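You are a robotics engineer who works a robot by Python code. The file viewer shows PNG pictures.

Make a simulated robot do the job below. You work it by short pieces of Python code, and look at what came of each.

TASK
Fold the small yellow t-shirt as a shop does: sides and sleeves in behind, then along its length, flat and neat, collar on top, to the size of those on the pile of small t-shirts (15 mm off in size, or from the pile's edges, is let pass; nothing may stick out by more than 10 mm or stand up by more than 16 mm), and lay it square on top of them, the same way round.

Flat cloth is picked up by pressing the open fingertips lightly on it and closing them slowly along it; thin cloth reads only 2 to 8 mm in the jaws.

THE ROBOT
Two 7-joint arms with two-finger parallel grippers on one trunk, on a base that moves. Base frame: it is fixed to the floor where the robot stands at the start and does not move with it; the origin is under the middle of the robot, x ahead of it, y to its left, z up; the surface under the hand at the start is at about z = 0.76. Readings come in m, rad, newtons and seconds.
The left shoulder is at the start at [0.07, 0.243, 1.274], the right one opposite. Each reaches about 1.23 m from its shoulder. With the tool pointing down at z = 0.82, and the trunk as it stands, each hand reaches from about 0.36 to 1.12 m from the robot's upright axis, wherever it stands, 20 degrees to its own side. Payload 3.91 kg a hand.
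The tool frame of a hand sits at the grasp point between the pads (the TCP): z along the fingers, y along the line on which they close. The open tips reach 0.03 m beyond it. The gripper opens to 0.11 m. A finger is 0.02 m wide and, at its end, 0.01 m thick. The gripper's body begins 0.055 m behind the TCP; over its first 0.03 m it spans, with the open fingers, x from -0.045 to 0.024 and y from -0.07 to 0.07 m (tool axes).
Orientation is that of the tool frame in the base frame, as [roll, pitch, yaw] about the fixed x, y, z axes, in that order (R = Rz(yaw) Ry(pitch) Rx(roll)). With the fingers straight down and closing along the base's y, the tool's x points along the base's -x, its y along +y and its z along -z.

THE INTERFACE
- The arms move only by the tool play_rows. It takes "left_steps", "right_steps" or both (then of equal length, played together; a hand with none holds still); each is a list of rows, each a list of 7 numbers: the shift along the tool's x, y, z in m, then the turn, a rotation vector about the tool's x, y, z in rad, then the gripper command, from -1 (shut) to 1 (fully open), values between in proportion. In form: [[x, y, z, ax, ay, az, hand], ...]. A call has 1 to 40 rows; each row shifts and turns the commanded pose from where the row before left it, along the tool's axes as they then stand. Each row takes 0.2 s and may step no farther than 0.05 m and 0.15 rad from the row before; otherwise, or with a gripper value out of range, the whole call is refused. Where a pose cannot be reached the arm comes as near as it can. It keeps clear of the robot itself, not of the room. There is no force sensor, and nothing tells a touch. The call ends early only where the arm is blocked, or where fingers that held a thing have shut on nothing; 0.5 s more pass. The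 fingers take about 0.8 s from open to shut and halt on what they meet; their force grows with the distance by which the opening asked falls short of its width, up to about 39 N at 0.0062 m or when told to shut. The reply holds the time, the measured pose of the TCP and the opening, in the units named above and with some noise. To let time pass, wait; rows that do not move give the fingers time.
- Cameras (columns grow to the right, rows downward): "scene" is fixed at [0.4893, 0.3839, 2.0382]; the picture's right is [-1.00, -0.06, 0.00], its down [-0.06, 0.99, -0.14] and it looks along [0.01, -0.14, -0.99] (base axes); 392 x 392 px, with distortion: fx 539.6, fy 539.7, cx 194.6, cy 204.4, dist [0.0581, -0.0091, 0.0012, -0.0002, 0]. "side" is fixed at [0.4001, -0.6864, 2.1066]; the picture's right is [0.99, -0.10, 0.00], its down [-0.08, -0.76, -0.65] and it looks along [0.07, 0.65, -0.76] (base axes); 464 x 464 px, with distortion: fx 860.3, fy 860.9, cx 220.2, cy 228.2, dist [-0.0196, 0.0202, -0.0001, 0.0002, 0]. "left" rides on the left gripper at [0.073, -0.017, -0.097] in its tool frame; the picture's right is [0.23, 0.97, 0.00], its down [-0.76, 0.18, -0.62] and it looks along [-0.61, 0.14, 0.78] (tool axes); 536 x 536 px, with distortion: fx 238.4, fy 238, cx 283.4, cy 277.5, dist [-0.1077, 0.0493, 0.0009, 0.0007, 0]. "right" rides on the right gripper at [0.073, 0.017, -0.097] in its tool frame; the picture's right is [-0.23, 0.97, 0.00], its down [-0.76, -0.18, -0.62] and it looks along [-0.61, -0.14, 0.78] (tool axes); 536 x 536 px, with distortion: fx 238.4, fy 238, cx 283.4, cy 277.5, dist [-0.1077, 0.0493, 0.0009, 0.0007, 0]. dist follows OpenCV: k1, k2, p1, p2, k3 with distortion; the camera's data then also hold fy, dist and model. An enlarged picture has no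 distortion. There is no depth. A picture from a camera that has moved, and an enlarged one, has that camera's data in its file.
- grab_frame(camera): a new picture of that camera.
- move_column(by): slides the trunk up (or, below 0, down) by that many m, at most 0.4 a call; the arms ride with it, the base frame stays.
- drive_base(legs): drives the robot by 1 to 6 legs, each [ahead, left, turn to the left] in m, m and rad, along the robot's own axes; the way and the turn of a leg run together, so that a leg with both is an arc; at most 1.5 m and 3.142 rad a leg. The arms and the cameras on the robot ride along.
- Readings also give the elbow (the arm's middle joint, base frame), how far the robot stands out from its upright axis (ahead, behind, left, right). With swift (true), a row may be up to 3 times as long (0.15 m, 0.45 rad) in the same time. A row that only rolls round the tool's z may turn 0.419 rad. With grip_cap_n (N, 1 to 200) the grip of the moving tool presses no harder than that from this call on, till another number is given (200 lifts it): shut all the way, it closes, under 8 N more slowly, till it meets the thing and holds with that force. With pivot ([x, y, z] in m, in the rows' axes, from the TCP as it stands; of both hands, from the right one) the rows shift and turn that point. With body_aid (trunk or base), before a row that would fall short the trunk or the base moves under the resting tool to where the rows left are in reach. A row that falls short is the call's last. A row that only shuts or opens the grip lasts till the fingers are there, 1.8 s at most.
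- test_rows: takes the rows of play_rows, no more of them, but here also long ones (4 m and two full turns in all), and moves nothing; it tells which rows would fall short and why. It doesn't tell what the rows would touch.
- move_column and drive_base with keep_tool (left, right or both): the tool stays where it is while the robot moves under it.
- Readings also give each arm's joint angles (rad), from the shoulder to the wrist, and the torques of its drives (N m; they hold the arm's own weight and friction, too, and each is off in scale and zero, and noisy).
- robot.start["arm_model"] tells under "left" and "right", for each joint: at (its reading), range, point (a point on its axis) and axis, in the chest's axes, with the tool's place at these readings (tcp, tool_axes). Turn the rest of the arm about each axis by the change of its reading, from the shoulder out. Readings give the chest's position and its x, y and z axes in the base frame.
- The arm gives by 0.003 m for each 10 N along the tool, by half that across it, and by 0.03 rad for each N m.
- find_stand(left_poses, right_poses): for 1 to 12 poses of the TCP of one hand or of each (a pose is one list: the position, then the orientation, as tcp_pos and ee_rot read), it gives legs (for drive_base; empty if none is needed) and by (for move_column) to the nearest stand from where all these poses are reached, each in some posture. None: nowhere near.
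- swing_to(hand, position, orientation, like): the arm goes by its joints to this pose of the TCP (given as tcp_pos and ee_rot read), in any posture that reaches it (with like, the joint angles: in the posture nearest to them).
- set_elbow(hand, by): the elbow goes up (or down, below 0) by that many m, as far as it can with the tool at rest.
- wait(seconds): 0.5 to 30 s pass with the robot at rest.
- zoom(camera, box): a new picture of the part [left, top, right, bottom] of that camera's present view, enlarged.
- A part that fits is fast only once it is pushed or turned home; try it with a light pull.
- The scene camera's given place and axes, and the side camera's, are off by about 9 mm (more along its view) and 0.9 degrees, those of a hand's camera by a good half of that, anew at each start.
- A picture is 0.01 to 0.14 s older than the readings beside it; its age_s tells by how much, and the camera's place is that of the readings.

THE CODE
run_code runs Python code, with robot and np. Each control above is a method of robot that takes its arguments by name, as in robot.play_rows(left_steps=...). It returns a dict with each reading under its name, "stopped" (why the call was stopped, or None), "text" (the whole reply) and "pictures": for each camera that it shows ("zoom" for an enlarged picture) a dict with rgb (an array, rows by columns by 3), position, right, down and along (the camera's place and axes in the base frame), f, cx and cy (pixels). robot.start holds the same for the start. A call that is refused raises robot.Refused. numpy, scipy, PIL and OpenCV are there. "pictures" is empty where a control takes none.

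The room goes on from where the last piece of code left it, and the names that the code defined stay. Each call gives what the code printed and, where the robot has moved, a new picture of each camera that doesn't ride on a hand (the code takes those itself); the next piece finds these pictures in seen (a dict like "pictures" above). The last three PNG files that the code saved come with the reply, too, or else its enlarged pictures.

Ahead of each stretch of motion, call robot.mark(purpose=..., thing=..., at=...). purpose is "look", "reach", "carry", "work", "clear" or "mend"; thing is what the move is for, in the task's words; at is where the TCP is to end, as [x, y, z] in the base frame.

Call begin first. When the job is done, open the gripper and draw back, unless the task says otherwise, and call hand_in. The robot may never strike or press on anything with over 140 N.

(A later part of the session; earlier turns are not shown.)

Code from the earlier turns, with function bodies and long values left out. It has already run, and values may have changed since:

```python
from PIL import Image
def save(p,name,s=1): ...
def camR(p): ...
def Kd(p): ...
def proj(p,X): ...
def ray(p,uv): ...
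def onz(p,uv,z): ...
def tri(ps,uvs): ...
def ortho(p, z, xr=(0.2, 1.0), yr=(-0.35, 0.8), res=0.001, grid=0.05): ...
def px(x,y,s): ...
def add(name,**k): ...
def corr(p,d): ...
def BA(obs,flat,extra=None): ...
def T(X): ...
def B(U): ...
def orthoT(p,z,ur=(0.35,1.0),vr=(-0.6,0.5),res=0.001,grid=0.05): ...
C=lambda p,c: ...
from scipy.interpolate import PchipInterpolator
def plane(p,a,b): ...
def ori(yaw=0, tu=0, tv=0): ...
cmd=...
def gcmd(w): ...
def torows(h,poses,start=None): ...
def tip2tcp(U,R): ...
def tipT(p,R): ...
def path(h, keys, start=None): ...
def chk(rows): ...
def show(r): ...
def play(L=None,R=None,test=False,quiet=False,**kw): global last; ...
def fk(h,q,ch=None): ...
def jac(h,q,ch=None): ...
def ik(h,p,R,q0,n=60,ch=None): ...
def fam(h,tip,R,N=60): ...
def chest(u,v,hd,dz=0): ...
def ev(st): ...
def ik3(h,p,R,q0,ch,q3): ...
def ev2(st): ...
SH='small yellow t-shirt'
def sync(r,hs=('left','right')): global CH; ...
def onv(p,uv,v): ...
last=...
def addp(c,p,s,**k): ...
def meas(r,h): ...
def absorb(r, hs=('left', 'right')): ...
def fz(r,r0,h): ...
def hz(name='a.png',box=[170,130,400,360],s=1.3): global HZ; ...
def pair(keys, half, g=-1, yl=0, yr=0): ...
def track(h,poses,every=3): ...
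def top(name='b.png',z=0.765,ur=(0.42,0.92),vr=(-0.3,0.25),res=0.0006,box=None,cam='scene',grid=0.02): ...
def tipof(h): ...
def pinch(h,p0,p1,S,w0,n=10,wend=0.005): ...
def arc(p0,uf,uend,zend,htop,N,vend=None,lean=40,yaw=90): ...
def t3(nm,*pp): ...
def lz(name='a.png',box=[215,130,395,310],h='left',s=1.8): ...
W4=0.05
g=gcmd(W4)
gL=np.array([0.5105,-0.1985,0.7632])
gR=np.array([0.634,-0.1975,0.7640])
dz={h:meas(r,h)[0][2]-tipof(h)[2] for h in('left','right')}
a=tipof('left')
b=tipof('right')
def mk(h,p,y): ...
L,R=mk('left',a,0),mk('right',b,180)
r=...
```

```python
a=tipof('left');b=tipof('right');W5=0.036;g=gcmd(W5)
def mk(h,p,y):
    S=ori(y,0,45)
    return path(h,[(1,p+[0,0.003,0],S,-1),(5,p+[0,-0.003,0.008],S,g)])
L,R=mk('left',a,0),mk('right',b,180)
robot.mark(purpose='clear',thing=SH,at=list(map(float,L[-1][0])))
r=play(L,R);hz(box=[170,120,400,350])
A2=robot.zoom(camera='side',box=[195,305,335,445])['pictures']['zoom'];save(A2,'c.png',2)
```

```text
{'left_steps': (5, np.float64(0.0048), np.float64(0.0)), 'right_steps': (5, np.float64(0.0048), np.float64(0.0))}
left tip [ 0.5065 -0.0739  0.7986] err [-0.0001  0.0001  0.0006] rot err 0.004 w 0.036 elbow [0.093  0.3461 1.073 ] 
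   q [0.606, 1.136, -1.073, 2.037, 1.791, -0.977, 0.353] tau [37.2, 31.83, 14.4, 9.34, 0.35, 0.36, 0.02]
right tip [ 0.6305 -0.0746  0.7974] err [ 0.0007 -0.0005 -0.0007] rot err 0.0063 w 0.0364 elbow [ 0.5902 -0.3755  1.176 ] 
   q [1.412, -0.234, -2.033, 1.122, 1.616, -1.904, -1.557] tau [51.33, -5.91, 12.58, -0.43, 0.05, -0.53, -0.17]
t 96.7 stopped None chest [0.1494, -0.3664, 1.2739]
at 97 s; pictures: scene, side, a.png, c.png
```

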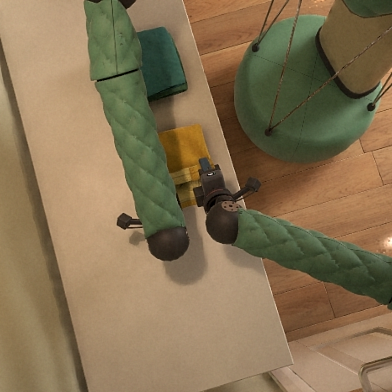

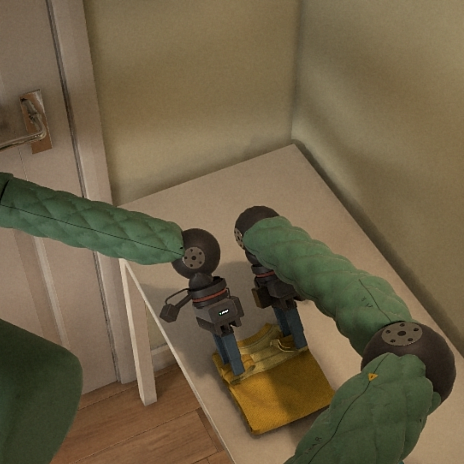

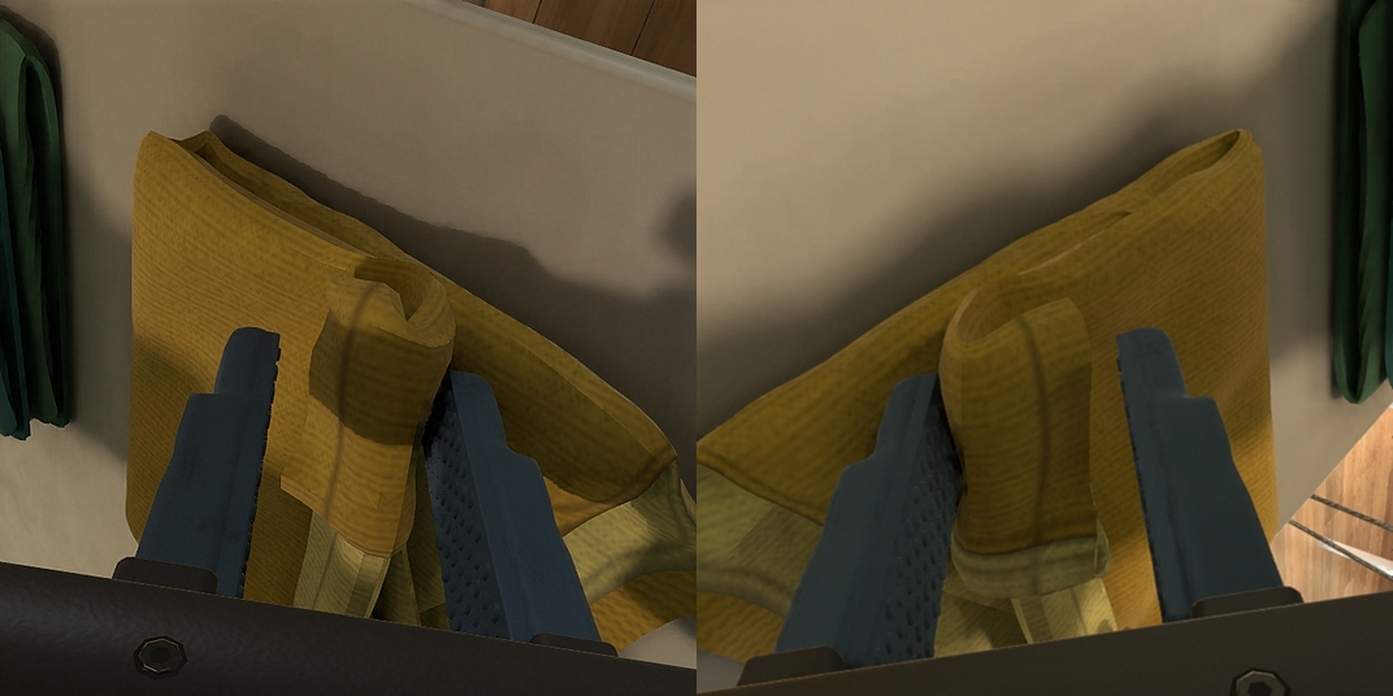

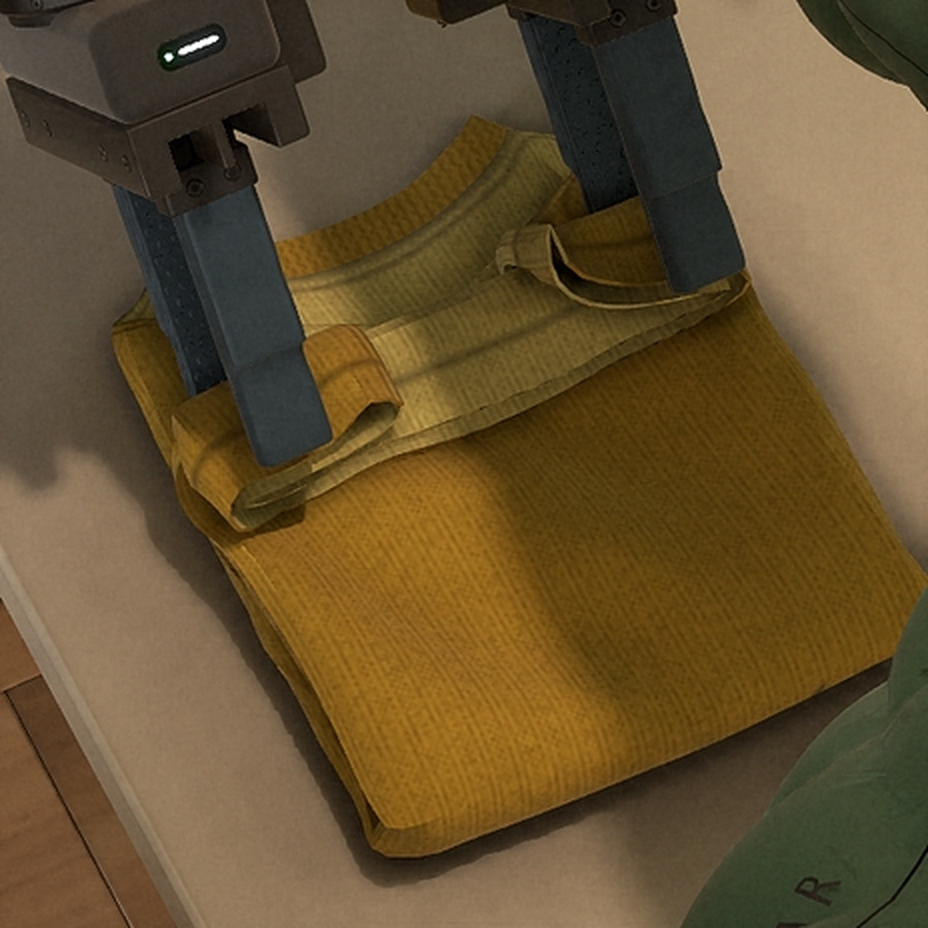

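```python
cl,cr,cs=C(HZ['left'],'left'),C(HZ['right'],'right'),C(A2,'side')
t3('near flap inner corner',(cl,(281,487),1.3),(cs,(398,402),2))
t3('near outer corner',(cl,(330,277),1.3),(cs,(236,520),2))
t3('far outer corner',(cr,(1068-697,299),1.3),(cs,(748,272),2))
t3('far flap seam',(cr,(1098-697,530),1.3),(cs,(549,228),2))
t3('fold near corner top',(cl,(148,132),1.3),(cs,(378,828),2))
t3('fold near corner bot',(cl,(210,131),1.3),(cs,(378,856),2))
A3=robot.zoom(camera='scene',box=[150,120,240,210])['pictures']['zoom'];save(A3,'c.png',2.4)
Image.fromarray(np.hstack([orthoT(C(A3,'scene'),0.785,(0.46,0.68),(-0.22,0.04),0.0004,0.02),orthoT(cs,0.785,(0.46,0.68),(-0.22,0.04),0.0004,0.02)])).save('a.png')
```

```text
near flap inner corner [ 0.5407 -0.0834  0.8058] [0.0001 0.0001]
near outer corner [ 0.4886 -0.0913  0.7961] [0.0001 0.0001]
far outer corner [ 0.6476 -0.0859  0.7983] [0.0009 0.0009]
far flap seam [ 0.6028 -0.0626  0.8145] [0.0054 0.0054]
fold near corner top [ 0.4852 -0.1815  0.7853] [0.0014 0.0014]
fold near corner bot [ 0.4855 -0.1797  0.765 ] [0. 0.]
at 101 s; pictures: c.png, a.png
```

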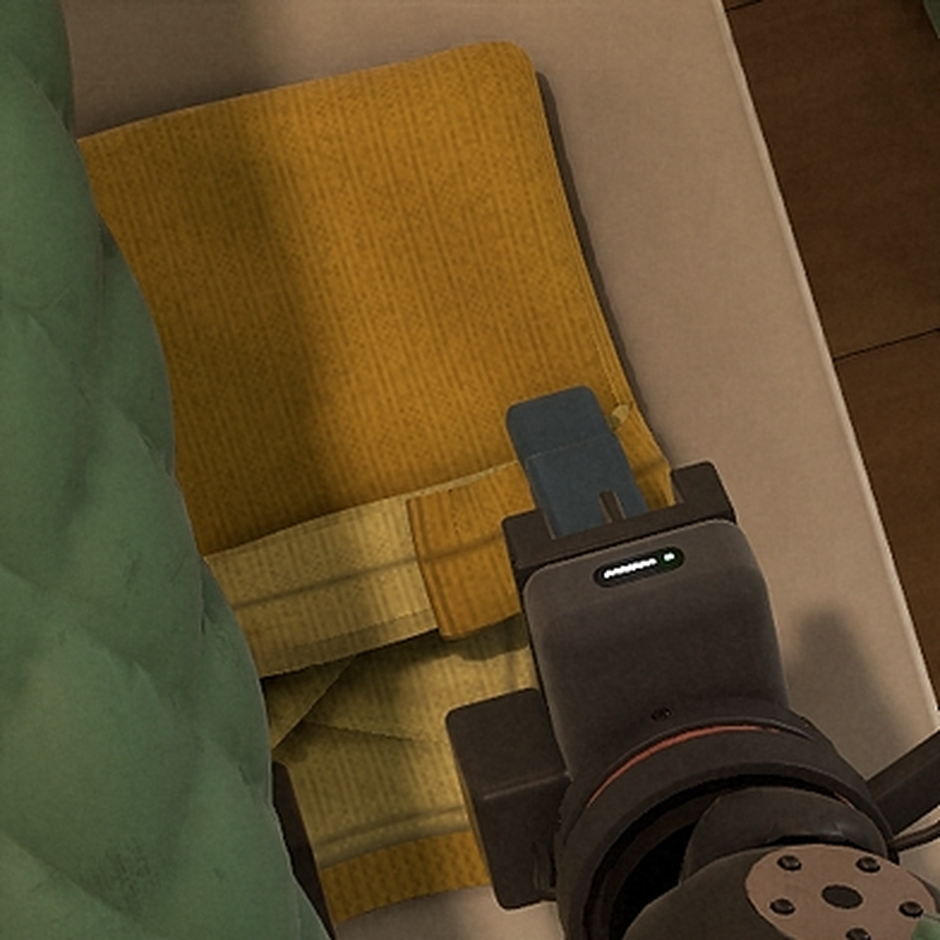

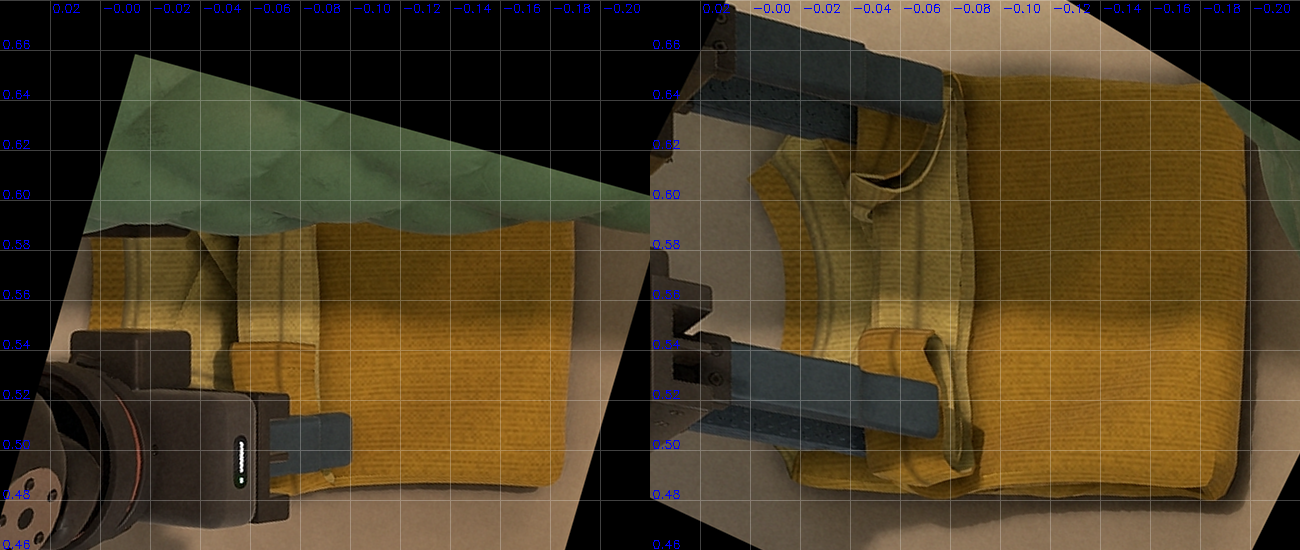

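```python
def ctr(u,vu,zu,lam,w): 
    l=np.radians(lam);return [u,vu+w/2*np.cos(l),zu-w/2*np.sin(l)]
def mk(h,u,y):
    return path(h,[(4,ctr(u,-0.099,0.807,20,0.06),ori(y,0,20),gcmd(0.06)),(8,ctr(u,-0.099,0.7865,0,0.07),ori(y),gcmd(0.07)),(16,ctr(u,-0.052,0.786,0,0.07),ori(y),gcmd(0.07))])
L,R=mk('left',0.508,0),mk('right',0.629,180)
r=play(L,R,test=True)
if not any('fall short' in k for k in r):
    robot.mark(purpose='work',thing='hem of the '+SH,at=list(map(float,L[-1][0])))
    r=play(L,R);hz(box=[130,100,430,400])
    A2=robot.zoom(camera='side',box=[195,305,335,445])['pictures']['zoom'];save(A2,'c.png',2)
```

```text
{'left_steps': (16, np.float64(0.0084), np.float64(0.109)), 'right_steps': (16, np.float64(0.0084), np.float64(0.109))}
every row is in reach
{'left_steps': (16, np.float64(0.0084), np.float64(0.109)), 'right_steps': (16, np.float64(0.0084), np.float64(0.109))}
left tip [ 0.5075 -0.0164  0.7862] err [-0.0005  0.0005  0.0002] rot err 0.0017 w 0.0704 elbow [0.1579 0.3373 1.082 ] 
   q [0.822, 1.063, -1.267, 2.164, 1.068, -1.468, 0.88] tau [41.44, 21.51, 13.95, 9.55, -0.1, 0.21, 0.09]
right tip [ 0.6297 -0.0178  0.7854] err [ 0.0007 -0.0006 -0.0006] rot err 0.0046 w 0.0704 elbow [ 0.6361 -0.5008  1.163 ] 
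   q [1.382, 0.017, -1.843, 1.45, 1.403, -1.276, -1.461] tau [53.03, -2.67, 15.4, 2.7, -0.19, 0.36, 0.08]
t 106.5 stopped None chest [0.1503, -0.367, 1.2738]
at 107 s; pictures: scene, side, a.png, c.png
```

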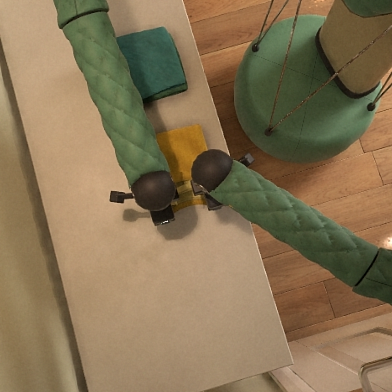

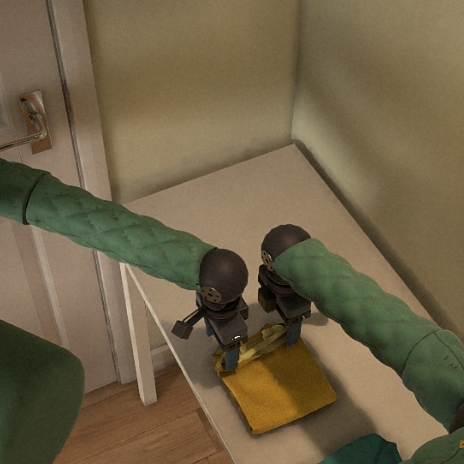

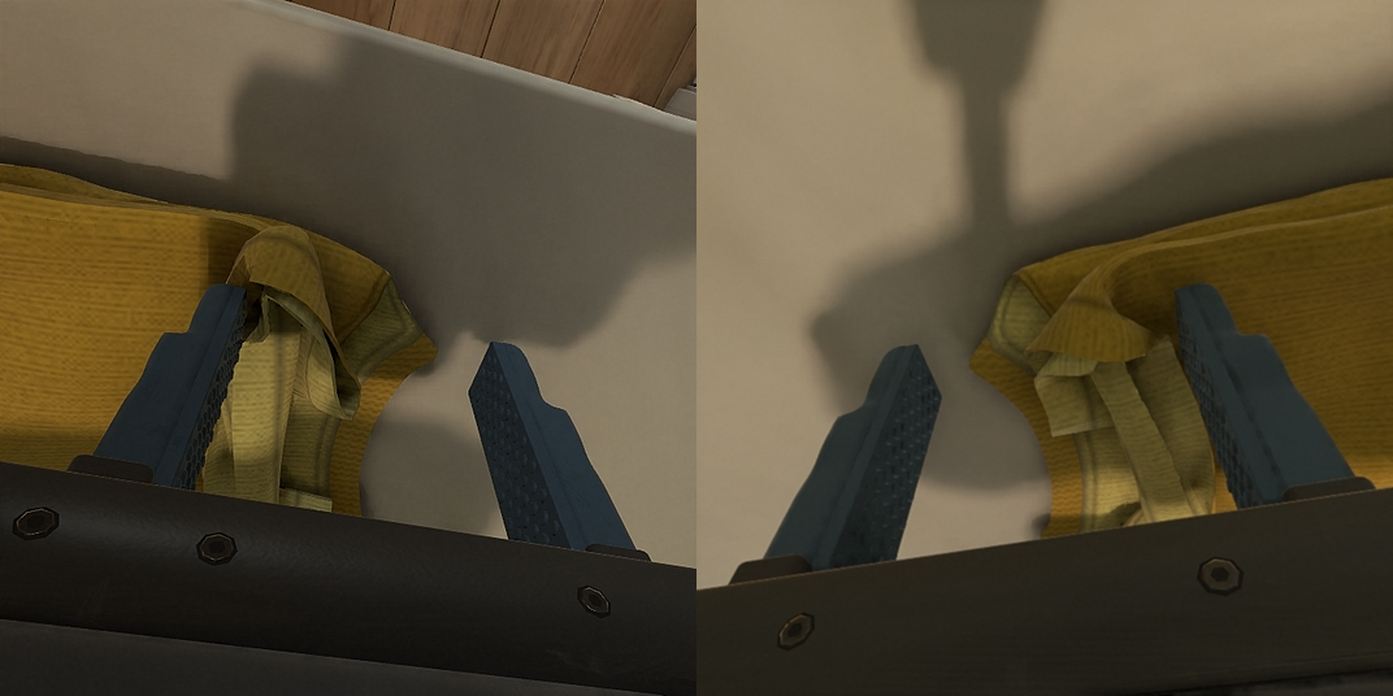

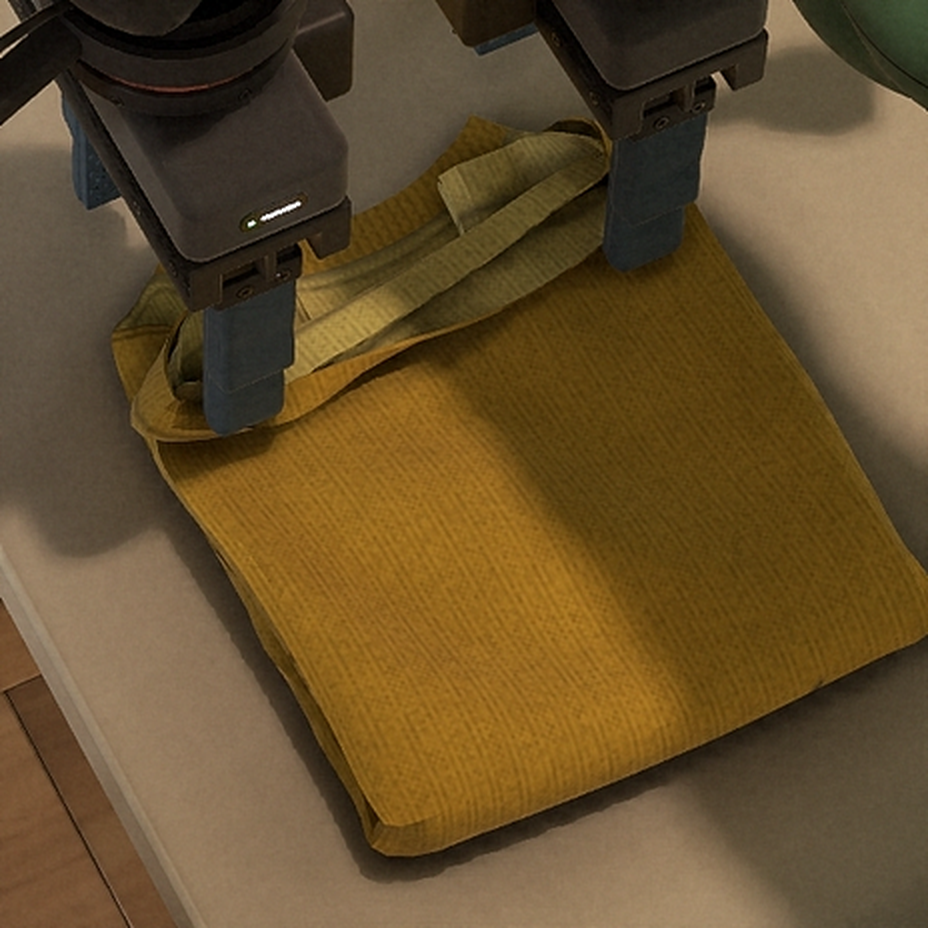

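```python
g=gcmd(0.07)
def mk(h,u,y): return path(h,[(4,ctr(u,-0.033,0.7815,0,0.07),ori(y),g),(9,ctr(u,-0.006,0.778,0,0.07),ori(y),g)])
L,R=mk('left',0.508,0),mk('right',0.629,180)
robot.mark(purpose='work',thing='hem of the '+SH,at=list(map(float,L[-1][0])))
r=play(L,R);hz(box=[100,100,400,400])
A2=robot.zoom(camera='side',box=[195,305,335,445])['pictures']['zoom'];save(A2,'c.png',2)
```

```text
{'left_steps': (9, np.float64(0.0057), np.float64(0.0)), 'right_steps': (9, np.float64(0.0057), np.float64(0.0))}
left tip [0.5078 0.0289 0.7784] err [-0.0002 -0.0001  0.0004] rot err 0.0017 w 0.0704 elbow [0.1348 0.35   1.102 ] 
   q [0.824, 1.126, -1.274, 2.128, 1.093, -1.41, 0.801] tau [40.34, 23.52, 14.1, 9.27, -0.14, 0.18, 0.03]
right tip [0.6301 0.0278 0.7771] err [ 0.0012 -0.001  -0.0009] rot err 0.0051 w 0.0704 elbow [ 0.6199 -0.4576  1.151 ] 
   q [1.356, -0.066, -1.829, 1.332, 1.408, -1.285, -1.496] tau [53.38, -5.01, 15.08, 4.25, -0.15, 0.22, -0.07]
t 109.2 stopped None chest [0.1498, -0.3665, 1.2734]
at 109 s; pictures: scene, side, a.png, c.png
```

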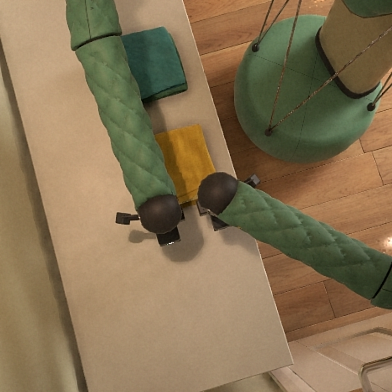

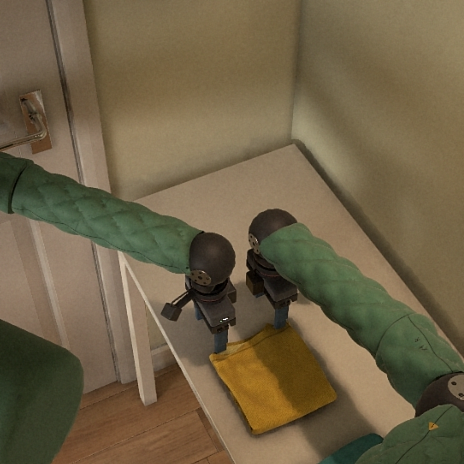

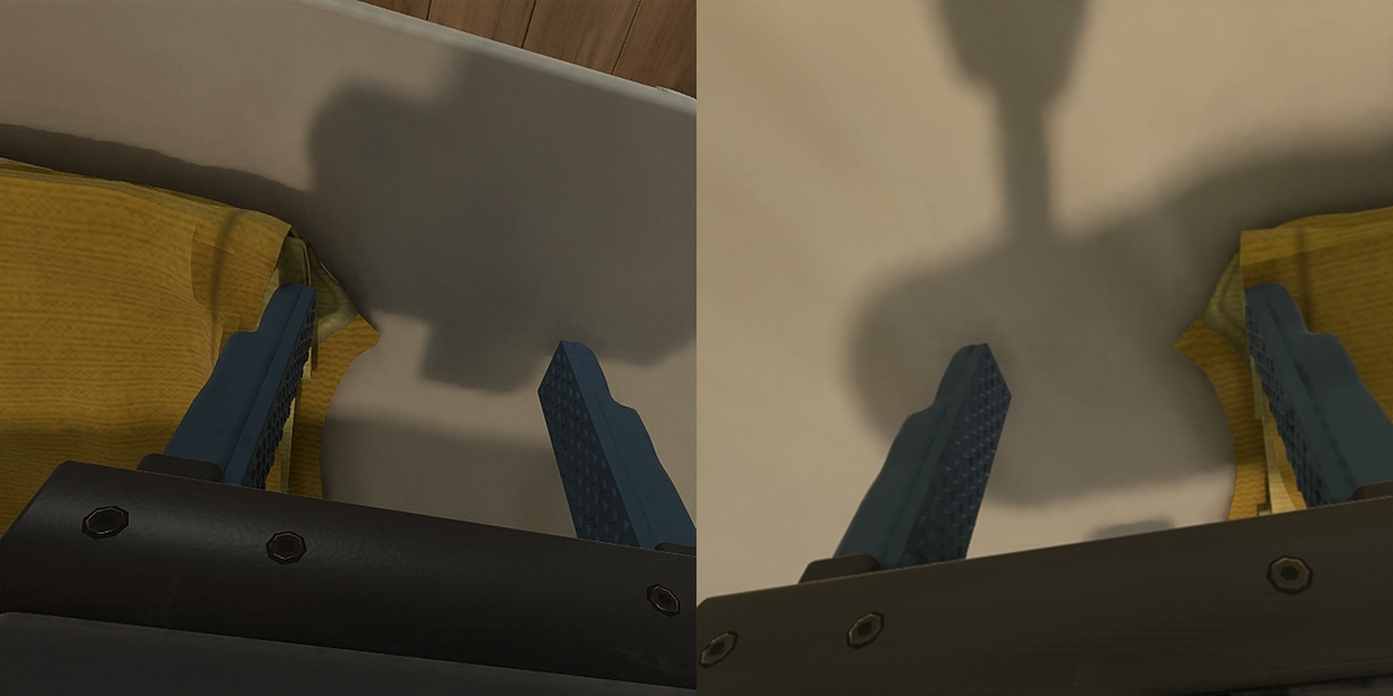

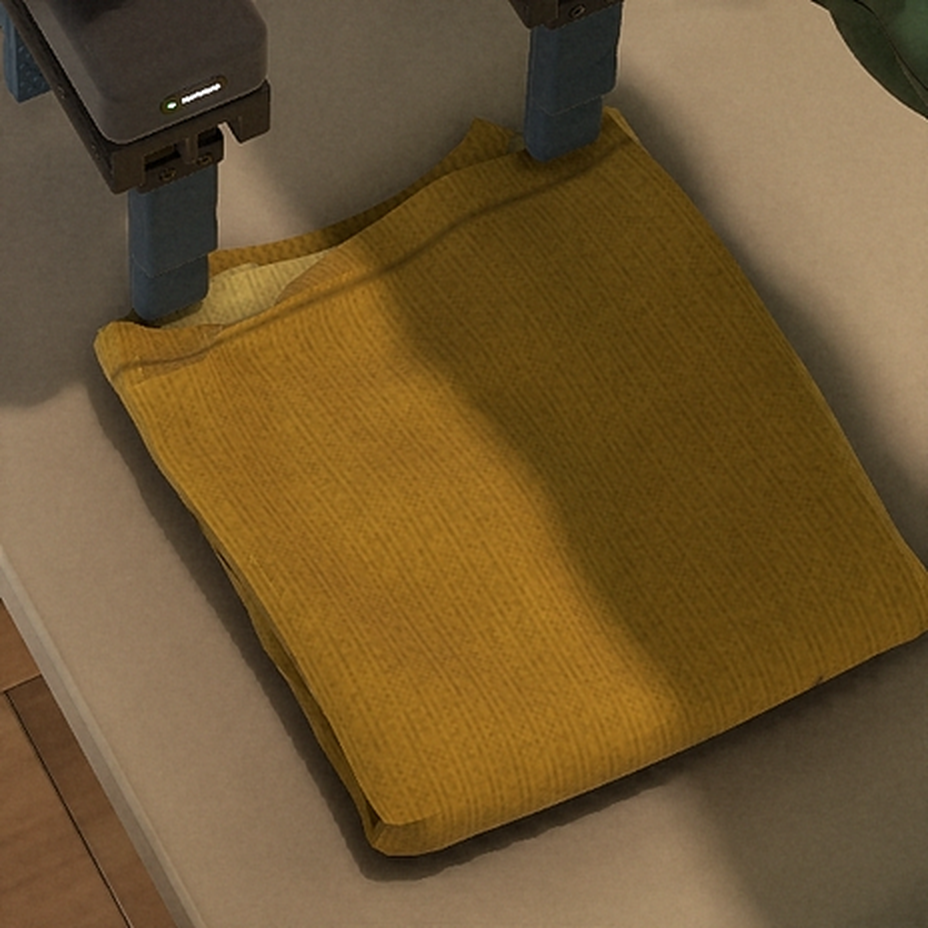

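```python
absorb(last);a=tipof('left');b=tipof('right');W6=0.038;g=gcmd(W6);g0=gcmd(0.07)
def pathy(h,keys,y0):
    # keys: (row, tip, yaw, tu, tv, grip) with yaw interpolated as a number
    p,R,gg=cmd[h];ts=[0]+[k[0] for k in keys]
    f=PchipInterpolator(ts,np.array([tipT(p,R)]+[k[1] for k in keys],float))
    A=np.array([list(y0)+[gg]]+[k[2:] for k in keys],float);out=[]
    for i in range(1,ts[-1]+1):
        y,tu,tv,gi=[np.interp(i,ts,A[:,j]) for j in range(4)];S=ori(y,tu,tv);out.append((tip2tcp(f(i),S),S,gi))
    return out
R=pathy('right',[(2,b+[0.003,0.004,0.03],180,0,0,g0),(6,[0.635,-0.09,0.845],170,0,0,g0),(12,[0.585,-0.215,0.85],120,0,-2,g),(20,[0.52,-0.215,0.835],55,0,-6,g),(27,[0.505,-0.19,0.815],0,0,-10,g),(31,[0.507,-0.186,0.803],0,0,-10,g)],(180,0,0))
L=pathy('left',[(2,a+[-0.003,0.004,0.03],0,0,0,g0),(5,[0.51,0.045,0.835],-8,0,0,g0),(14,[0.585,0.02,0.85],-82,0,-2,g),(22,[0.645,-0.06,0.845],-148,0,-6,g),(26,[0.64,-0.135,0.825],-180,0,-10,g),(31,[0.629,-0.186,0.803],-180,0,-10,g)],(0,0,0))
track('left',L,6);track('right',R,6)
r=play(L,R,test=True)
```

```text
left 0 elbow [0.14 0.36 1.1 ] q [ 0.84  1.13 -1.26  2.12  1.12 -1.43  0.79] 0.0
left 6 elbow [0.14 0.36 1.13] q [ 0.92  1.14 -1.26  2.13  1.19 -1.47  0.34] 0.0
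left 12 elbow [0.2  0.34 1.12] q [ 1.03  1.04 -1.33  2.04  1.21 -1.51 -0.5 ] 0.0
left 18 elbow [0.28 0.31 1.12] q [ 1.13  0.9  -1.42  1.94  1.19 -1.55 -1.3 ] 0.0
left 24 elbow [0.36 0.25 1.12] q [ 1.2   0.72 -1.56  1.92  1.15 -1.59 -1.97] 0.0
left 30 elbow [0.39 0.21 1.1 ] q [ 1.18  0.61 -1.6   1.92  1.11 -1.61 -2.  ] 0.0
right 0 elbow [ 0.62 -0.45  1.16] q [ 1.36 -0.07 -1.82  1.31  1.43 -1.29 -1.52] 0.0
right 6 elbow [ 0.65 -0.6   1.19] q [ 1.43  0.22 -1.8   1.68  1.4  -1.32 -1.13] 0.0
right 12 elbow [ 0.64 -0.71  1.17] q [ 1.38  0.42 -1.77  1.96  1.29 -1.34 -0.17] 0.0
right 18 elbow [ 0.63 -0.72  1.12] q [ 1.26  0.44 -1.7   2.06  1.17 -1.38  0.75] 0.0
right 24 elbow [ 0.6  -0.72  1.05] q [ 1.12  0.42 -1.6   2.06  1.07 -1.42  1.56] 0.0
right 30 elbow [ 0.59 -0.72  1.03] q [ 1.06  0.41 -1.56  2.03  1.02 -1.43  1.8 ] 0.0
{'left_steps': (31, np.float64(0.0222), np.float64(0.144)), 'right_steps': (31, np.float64(0.0414), np.float64(0.146))}
every row is in reach
at 109 s; pictures: scene, side
```

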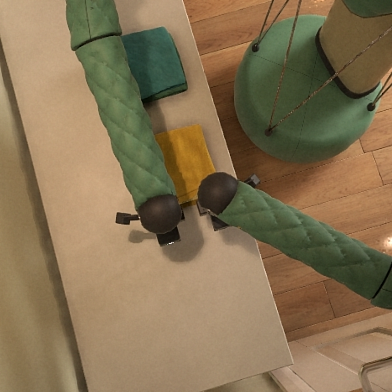

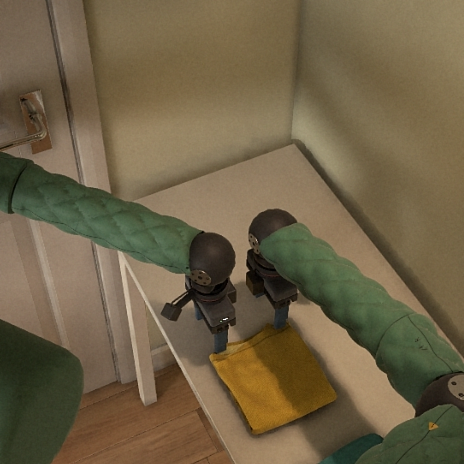

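```python
robot.mark(purpose='reach',thing=SH,at=list(map(float,L[-1][0])))
Lr,Rr=L[14:],R[14:]
r=play(L[:14],R[:14])
HL=robot.zoom(camera='left',box=[60,0,460,400])['pictures']['zoom'];HR=robot.zoom(camera='right',box=[60,0,460,400])['pictures']['zoom']
A2=robot.zoom(camera='side',box=[195,305,345,455])['pictures']['zoom'];A3=robot.zoom(camera='scene',box=[135,115,240,220])['pictures']['zoom']
Image.fromarray(np.hstack([HL['rgb'],HR['rgb']])).resize((1500,750)).save('a.png')
Image.fromarray(np.hstack([orthoT(C(A3,'scene'),0.775,(0.46,0.68),(-0.22,0.04),0.0004,0.02),orthoT(C(A2,'side'),0.775,(0.46,0.68),(-0.22,0.04),0.0004,0.02)])).save('b.png')
Image.fromarray(np.hstack([orthoT(C(HL,'left'),0.77,(0.46,0.68),(-0.22,0.04),0.0004,0.02),orthoT(C(HR,'right'),0.775,(0.46,0.68),(-0.22,0.04),0.0004,0.02)])).save('c.png')
```

```text
{'left_steps': (14, np.float64(0.0168), np.float64(0.144)), 'right_steps': (14, np.float64(0.0414), np.float64(0.146))}
left tip [0.5854 0.0204 0.85  ] err [0.0003 0.0003 0.    ] rot err 0.0053 w 0.0383 elbow [0.2028 0.338  1.127 ] 
   q [1.035, 1.04, -1.325, 2.051, 1.197, -1.517, -0.637] tau [48.17, 17.79, 15.51, 7.07, -0.13, 0.3, 0.01]
right tip [ 0.5667 -0.2155  0.8479] err [-0.0001 -0.0006 -0.0006] rot err 0.0041 w 0.0383 elbow [ 0.6451 -0.7158  1.168 ] 
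   q [1.374, 0.419, -1.766, 2.005, 1.264, -1.346, 0.019] tau [47.3, 0.74, 16.42, 5.2, 0.0, 0.48, -0.12]
t 112.5 stopped None chest [0.1518, -0.3693, 1.2738]
at 112 s; pictures: scene, side, a.png, b.png, c.png
```

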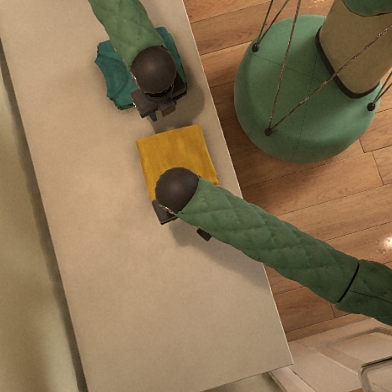

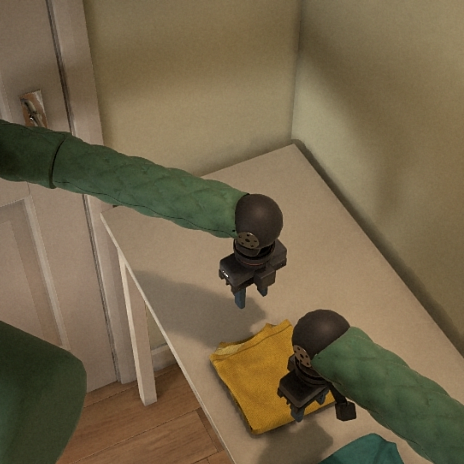

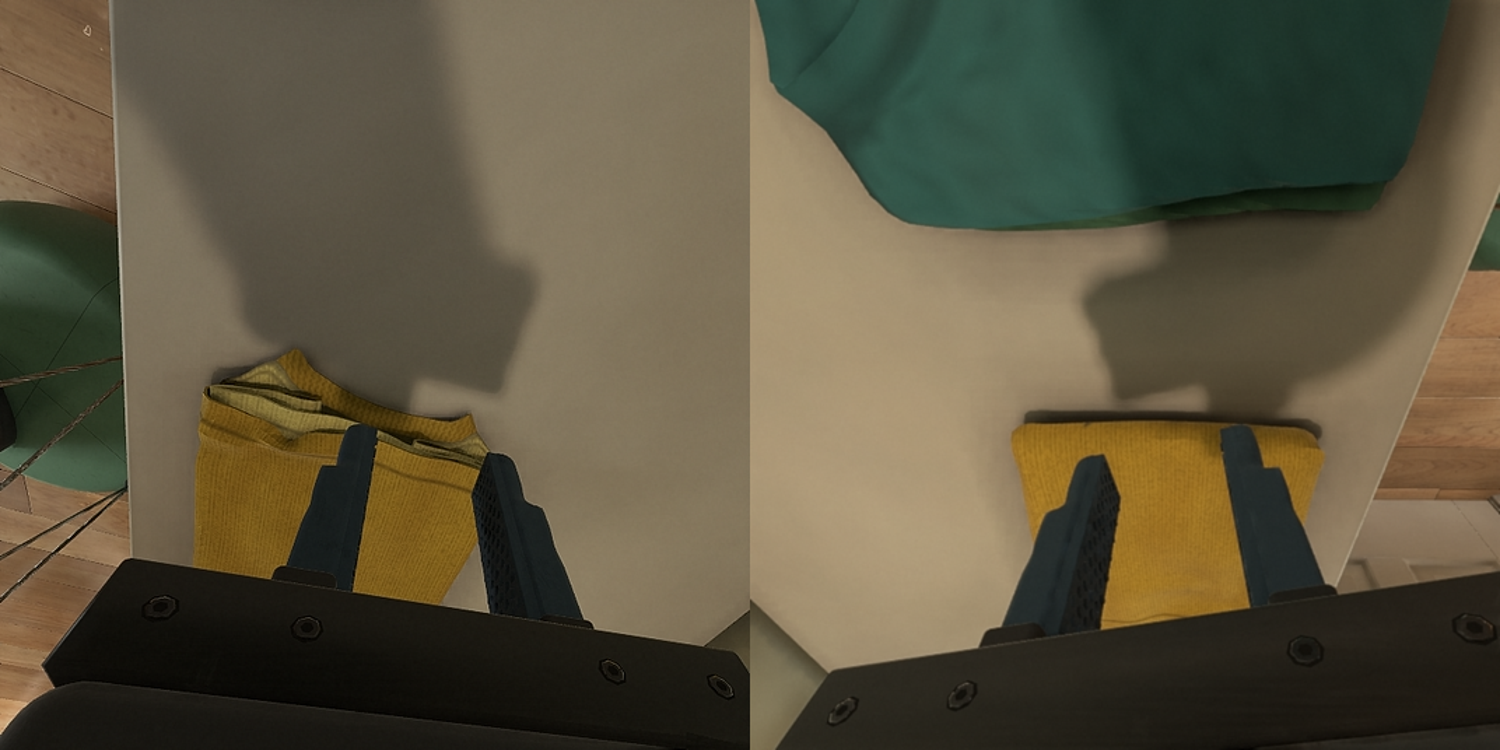

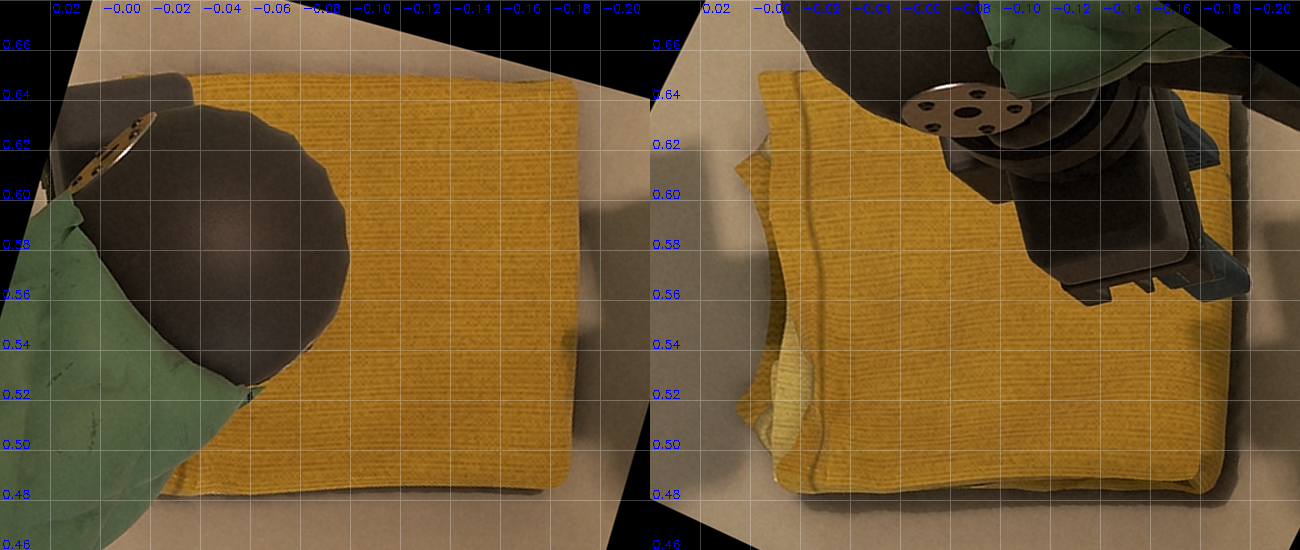

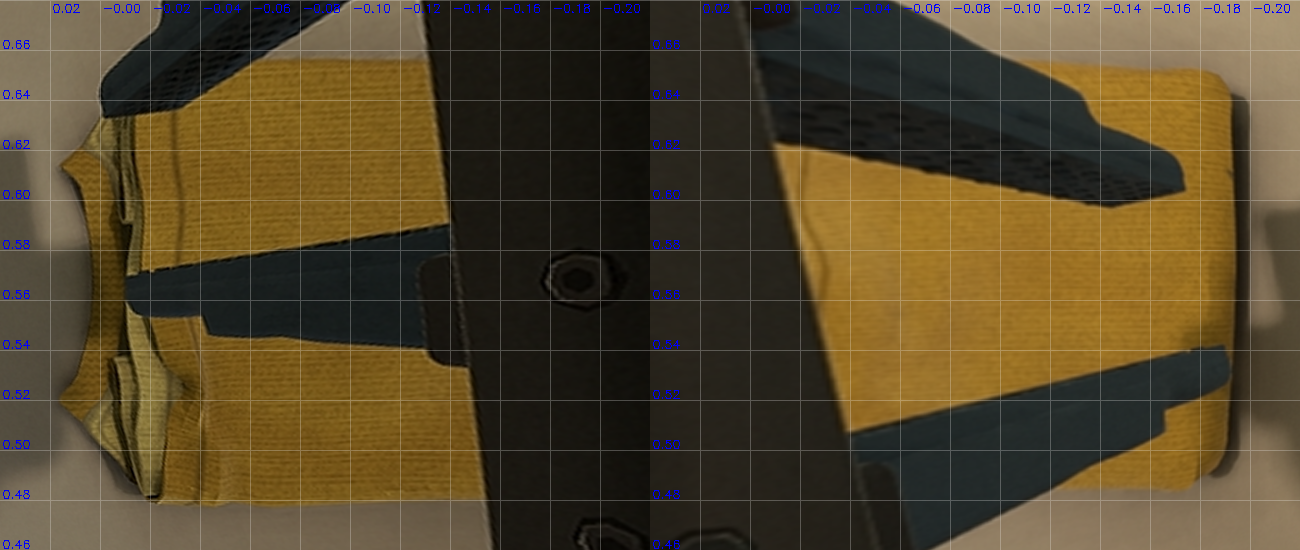

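```python
SL,SR=ori(-180,0,-10),ori(0,0,-10);g=gcmd(W6)
gL=np.array([0.6285,-0.1827,0.7650]);gR=np.array([0.5075,-0.180,0.7655])
r=play(Lr+path('left',[(3,gL+[0,0,0.010],SL,g),(6,gL,SL,g)],start=Lr[-1]),Rr+path('right',[(3,gR+[0,0,0.010],SR,g),(6,gR,SR,g)],start=Rr[-1]))
hz(box=[170,110,400,340])
A2=robot.zoom(camera='side',box=[220,330,354,464])['pictures']['zoom'];save(A2,'c.png',2)
```

```text
{'left_steps': (23, np.float64(0.0222), np.float64(0.144)), 'right_steps': (23, np.float64(0.0118), np.float64(0.142))}
left tip [ 0.6282 -0.1823  0.7658] err [-0.0004  0.0004  0.0008] rot err 0.0028 w 0.0383 elbow [0.3831 0.2075 1.082 ] 
   q [1.143, 0.623, -1.618, 1.913, 1.058, -1.573, -1.995] tau [60.11, 5.07, 15.23, 7.31, -0.1, 0.33, 0.05]
right tip [ 0.507  -0.1802  0.7659] err [-0.0005 -0.0004  0.0004] rot err 0.0053 w 0.0383 elbow [ 0.5834 -0.7157  1.005 ] 
   q [1.019, 0.396, -1.59, 2.002, 0.962, -1.4, 1.806] tau [41.39, -0.28, 13.0, 9.48, -0.11, 0.46, -0.03]
t 117.5 stopped None chest [0.1525, -0.3711, 1.2738]
at 118 s; pictures: scene, side, a.png, c.png
```

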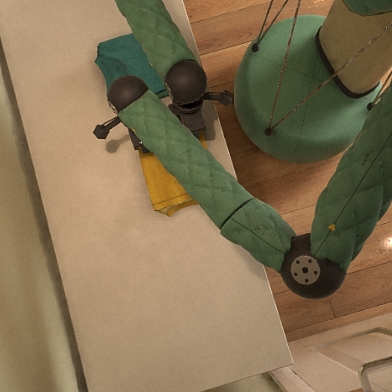

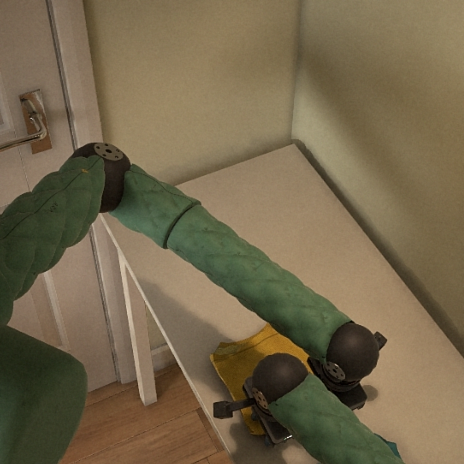

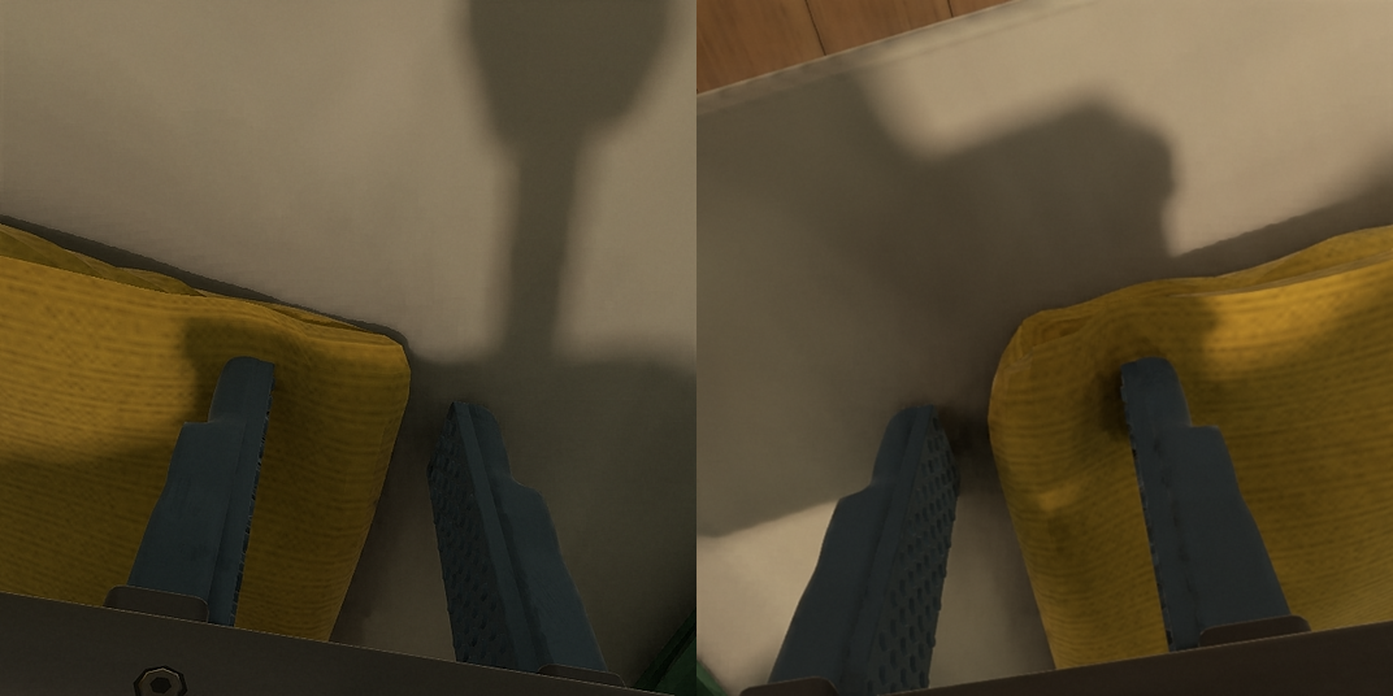

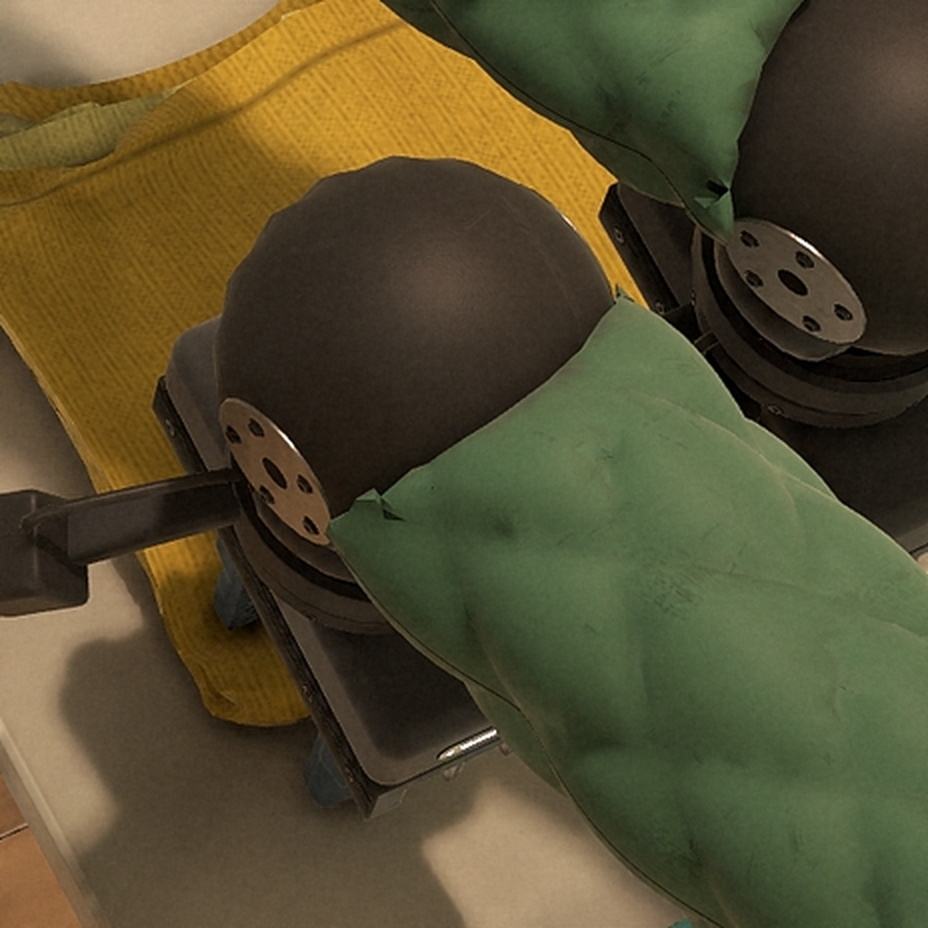

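```python
def scoop(u,vin,zin,y,n=13):
    out=[]
    for i in range(0,n+1):
        s=i/n;w=W6+(0.009-W6)*s;lam=10+6*s;S=ori(y,0,-lam);l=np.radians(lam)
        out.append((tip2tcp([u,vin-w/2*np.cos(l),zin-w/2*np.sin(l)],S),S,gcmd(w)))
    return out+[(out[-1][0],out[-1][1],-1.0)]
L=scoop(0.6285,-0.164,0.7672,-180);R=scoop(0.5075,-0.1613,0.7674,0)
r=play(L,R,test=True)
if not any('fall short' in k for k in r):
    robot.mark(purpose='work',thing=SH,at=list(map(float,L[-1][0])))
    r=play(L,R);hz(box=[200,130,380,310])
    A2=robot.zoom(camera='side',box=[220,330,354,464])['pictures']['zoom'];save(A2,'c.png',2)
```

```text
{'left_steps': (15, np.float64(0.0011), np.float64(0.008)), 'right_steps': (15, np.float64(0.0014), np.float64(0.008))}
every row is in reach
{'left_steps': (15, np.float64(0.0011), np.float64(0.008)), 'right_steps': (15, np.float64(0.0014), np.float64(0.008))}
STOPPED t: 124.9
left_tcp_pos: [0.6518, 0.0482, 0.797]
left_ee_rot: [-2.866, 0.0, 0.346]
left_grip_width: 0.0097
left_joint angles: [1.166, 0.606, -1.651, 1.906, 1.028, -1.646, -1.981]
left_joint torques: [60.05, 6.45, 14.09, 7.05, -0.27, 0.06, 0.01]
left_elbow: [0.3, 0.324, 1.088]
right_tcp_pos: [0.5366, 0.0095, 0.7962]
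right_ee_rot: [2.862, 0.002, -2.791]
right_grip_width: 0.0128
right_joint angles: [0.99, 0.41, -1.564, 2.009, 0.92, -1.318, 1.792]
right_joint torques: [40.96, -1.49, 13.29, 11.5, -0.15, 0.65, -0.27]
right_elbow: [0.788, -0.484, 0.994]
left joints allow a turn about the tool's z of: [1.047, -3.316]
right joints allow a turn about the tool's z of: [2.094, -5.585]
trunk travel left (down, up): [-0.719, 0.221]
robot x, y, heading: [0.1443, -0.3816, 0.543]
stands out: [0.75, 0.27, 0.6, 0.49]
chest position: [0.1526, -0.3712, 1.2736]
chest axes: [[0.856, 0.5169, -0.009], [-0.5169, 0.856, -0.0009], [0.0072, 0.0054, 1.0]]
stopped in row 14 (right hand): the held thing left the tool; the commanded pose is now the measured one
left tip [ 0.629  -0.1695  0.7681] err [ 0.0005 -0.001   0.0022] rot err 0.0048 w 0.0097 elbow [0.3927 0.2019 1.088 ] 
   q [1.166, 0.606, -1.651, 1.906, 1.028, -1.646, -1.981] tau [60.05, 6.45, 14.09, 7.05, -0.27, 0.06, 0.01]
right tip [ 0.5075 -0.1663  0.7674] err [-0.     -0.0007  0.0012] rot err 0.0025 w 0.0128 elbow [ 0.5749 -0.7243  0.994 ] 
   q [0.99, 0.41, -1.564, 2.009, 0.92, -1.318, 1.792] tau [40.96, -1.49, 13.29, 11.5, -0.15, 0.65, -0.27]
t 124.9 stopped stopped in row 14 (right hand): the held thing left the tool; the commanded pose is now the measured one chest [0.1526, -0.3712, 1.2736]
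at 126 s; pictures: scene, side, a.png, c.png
```

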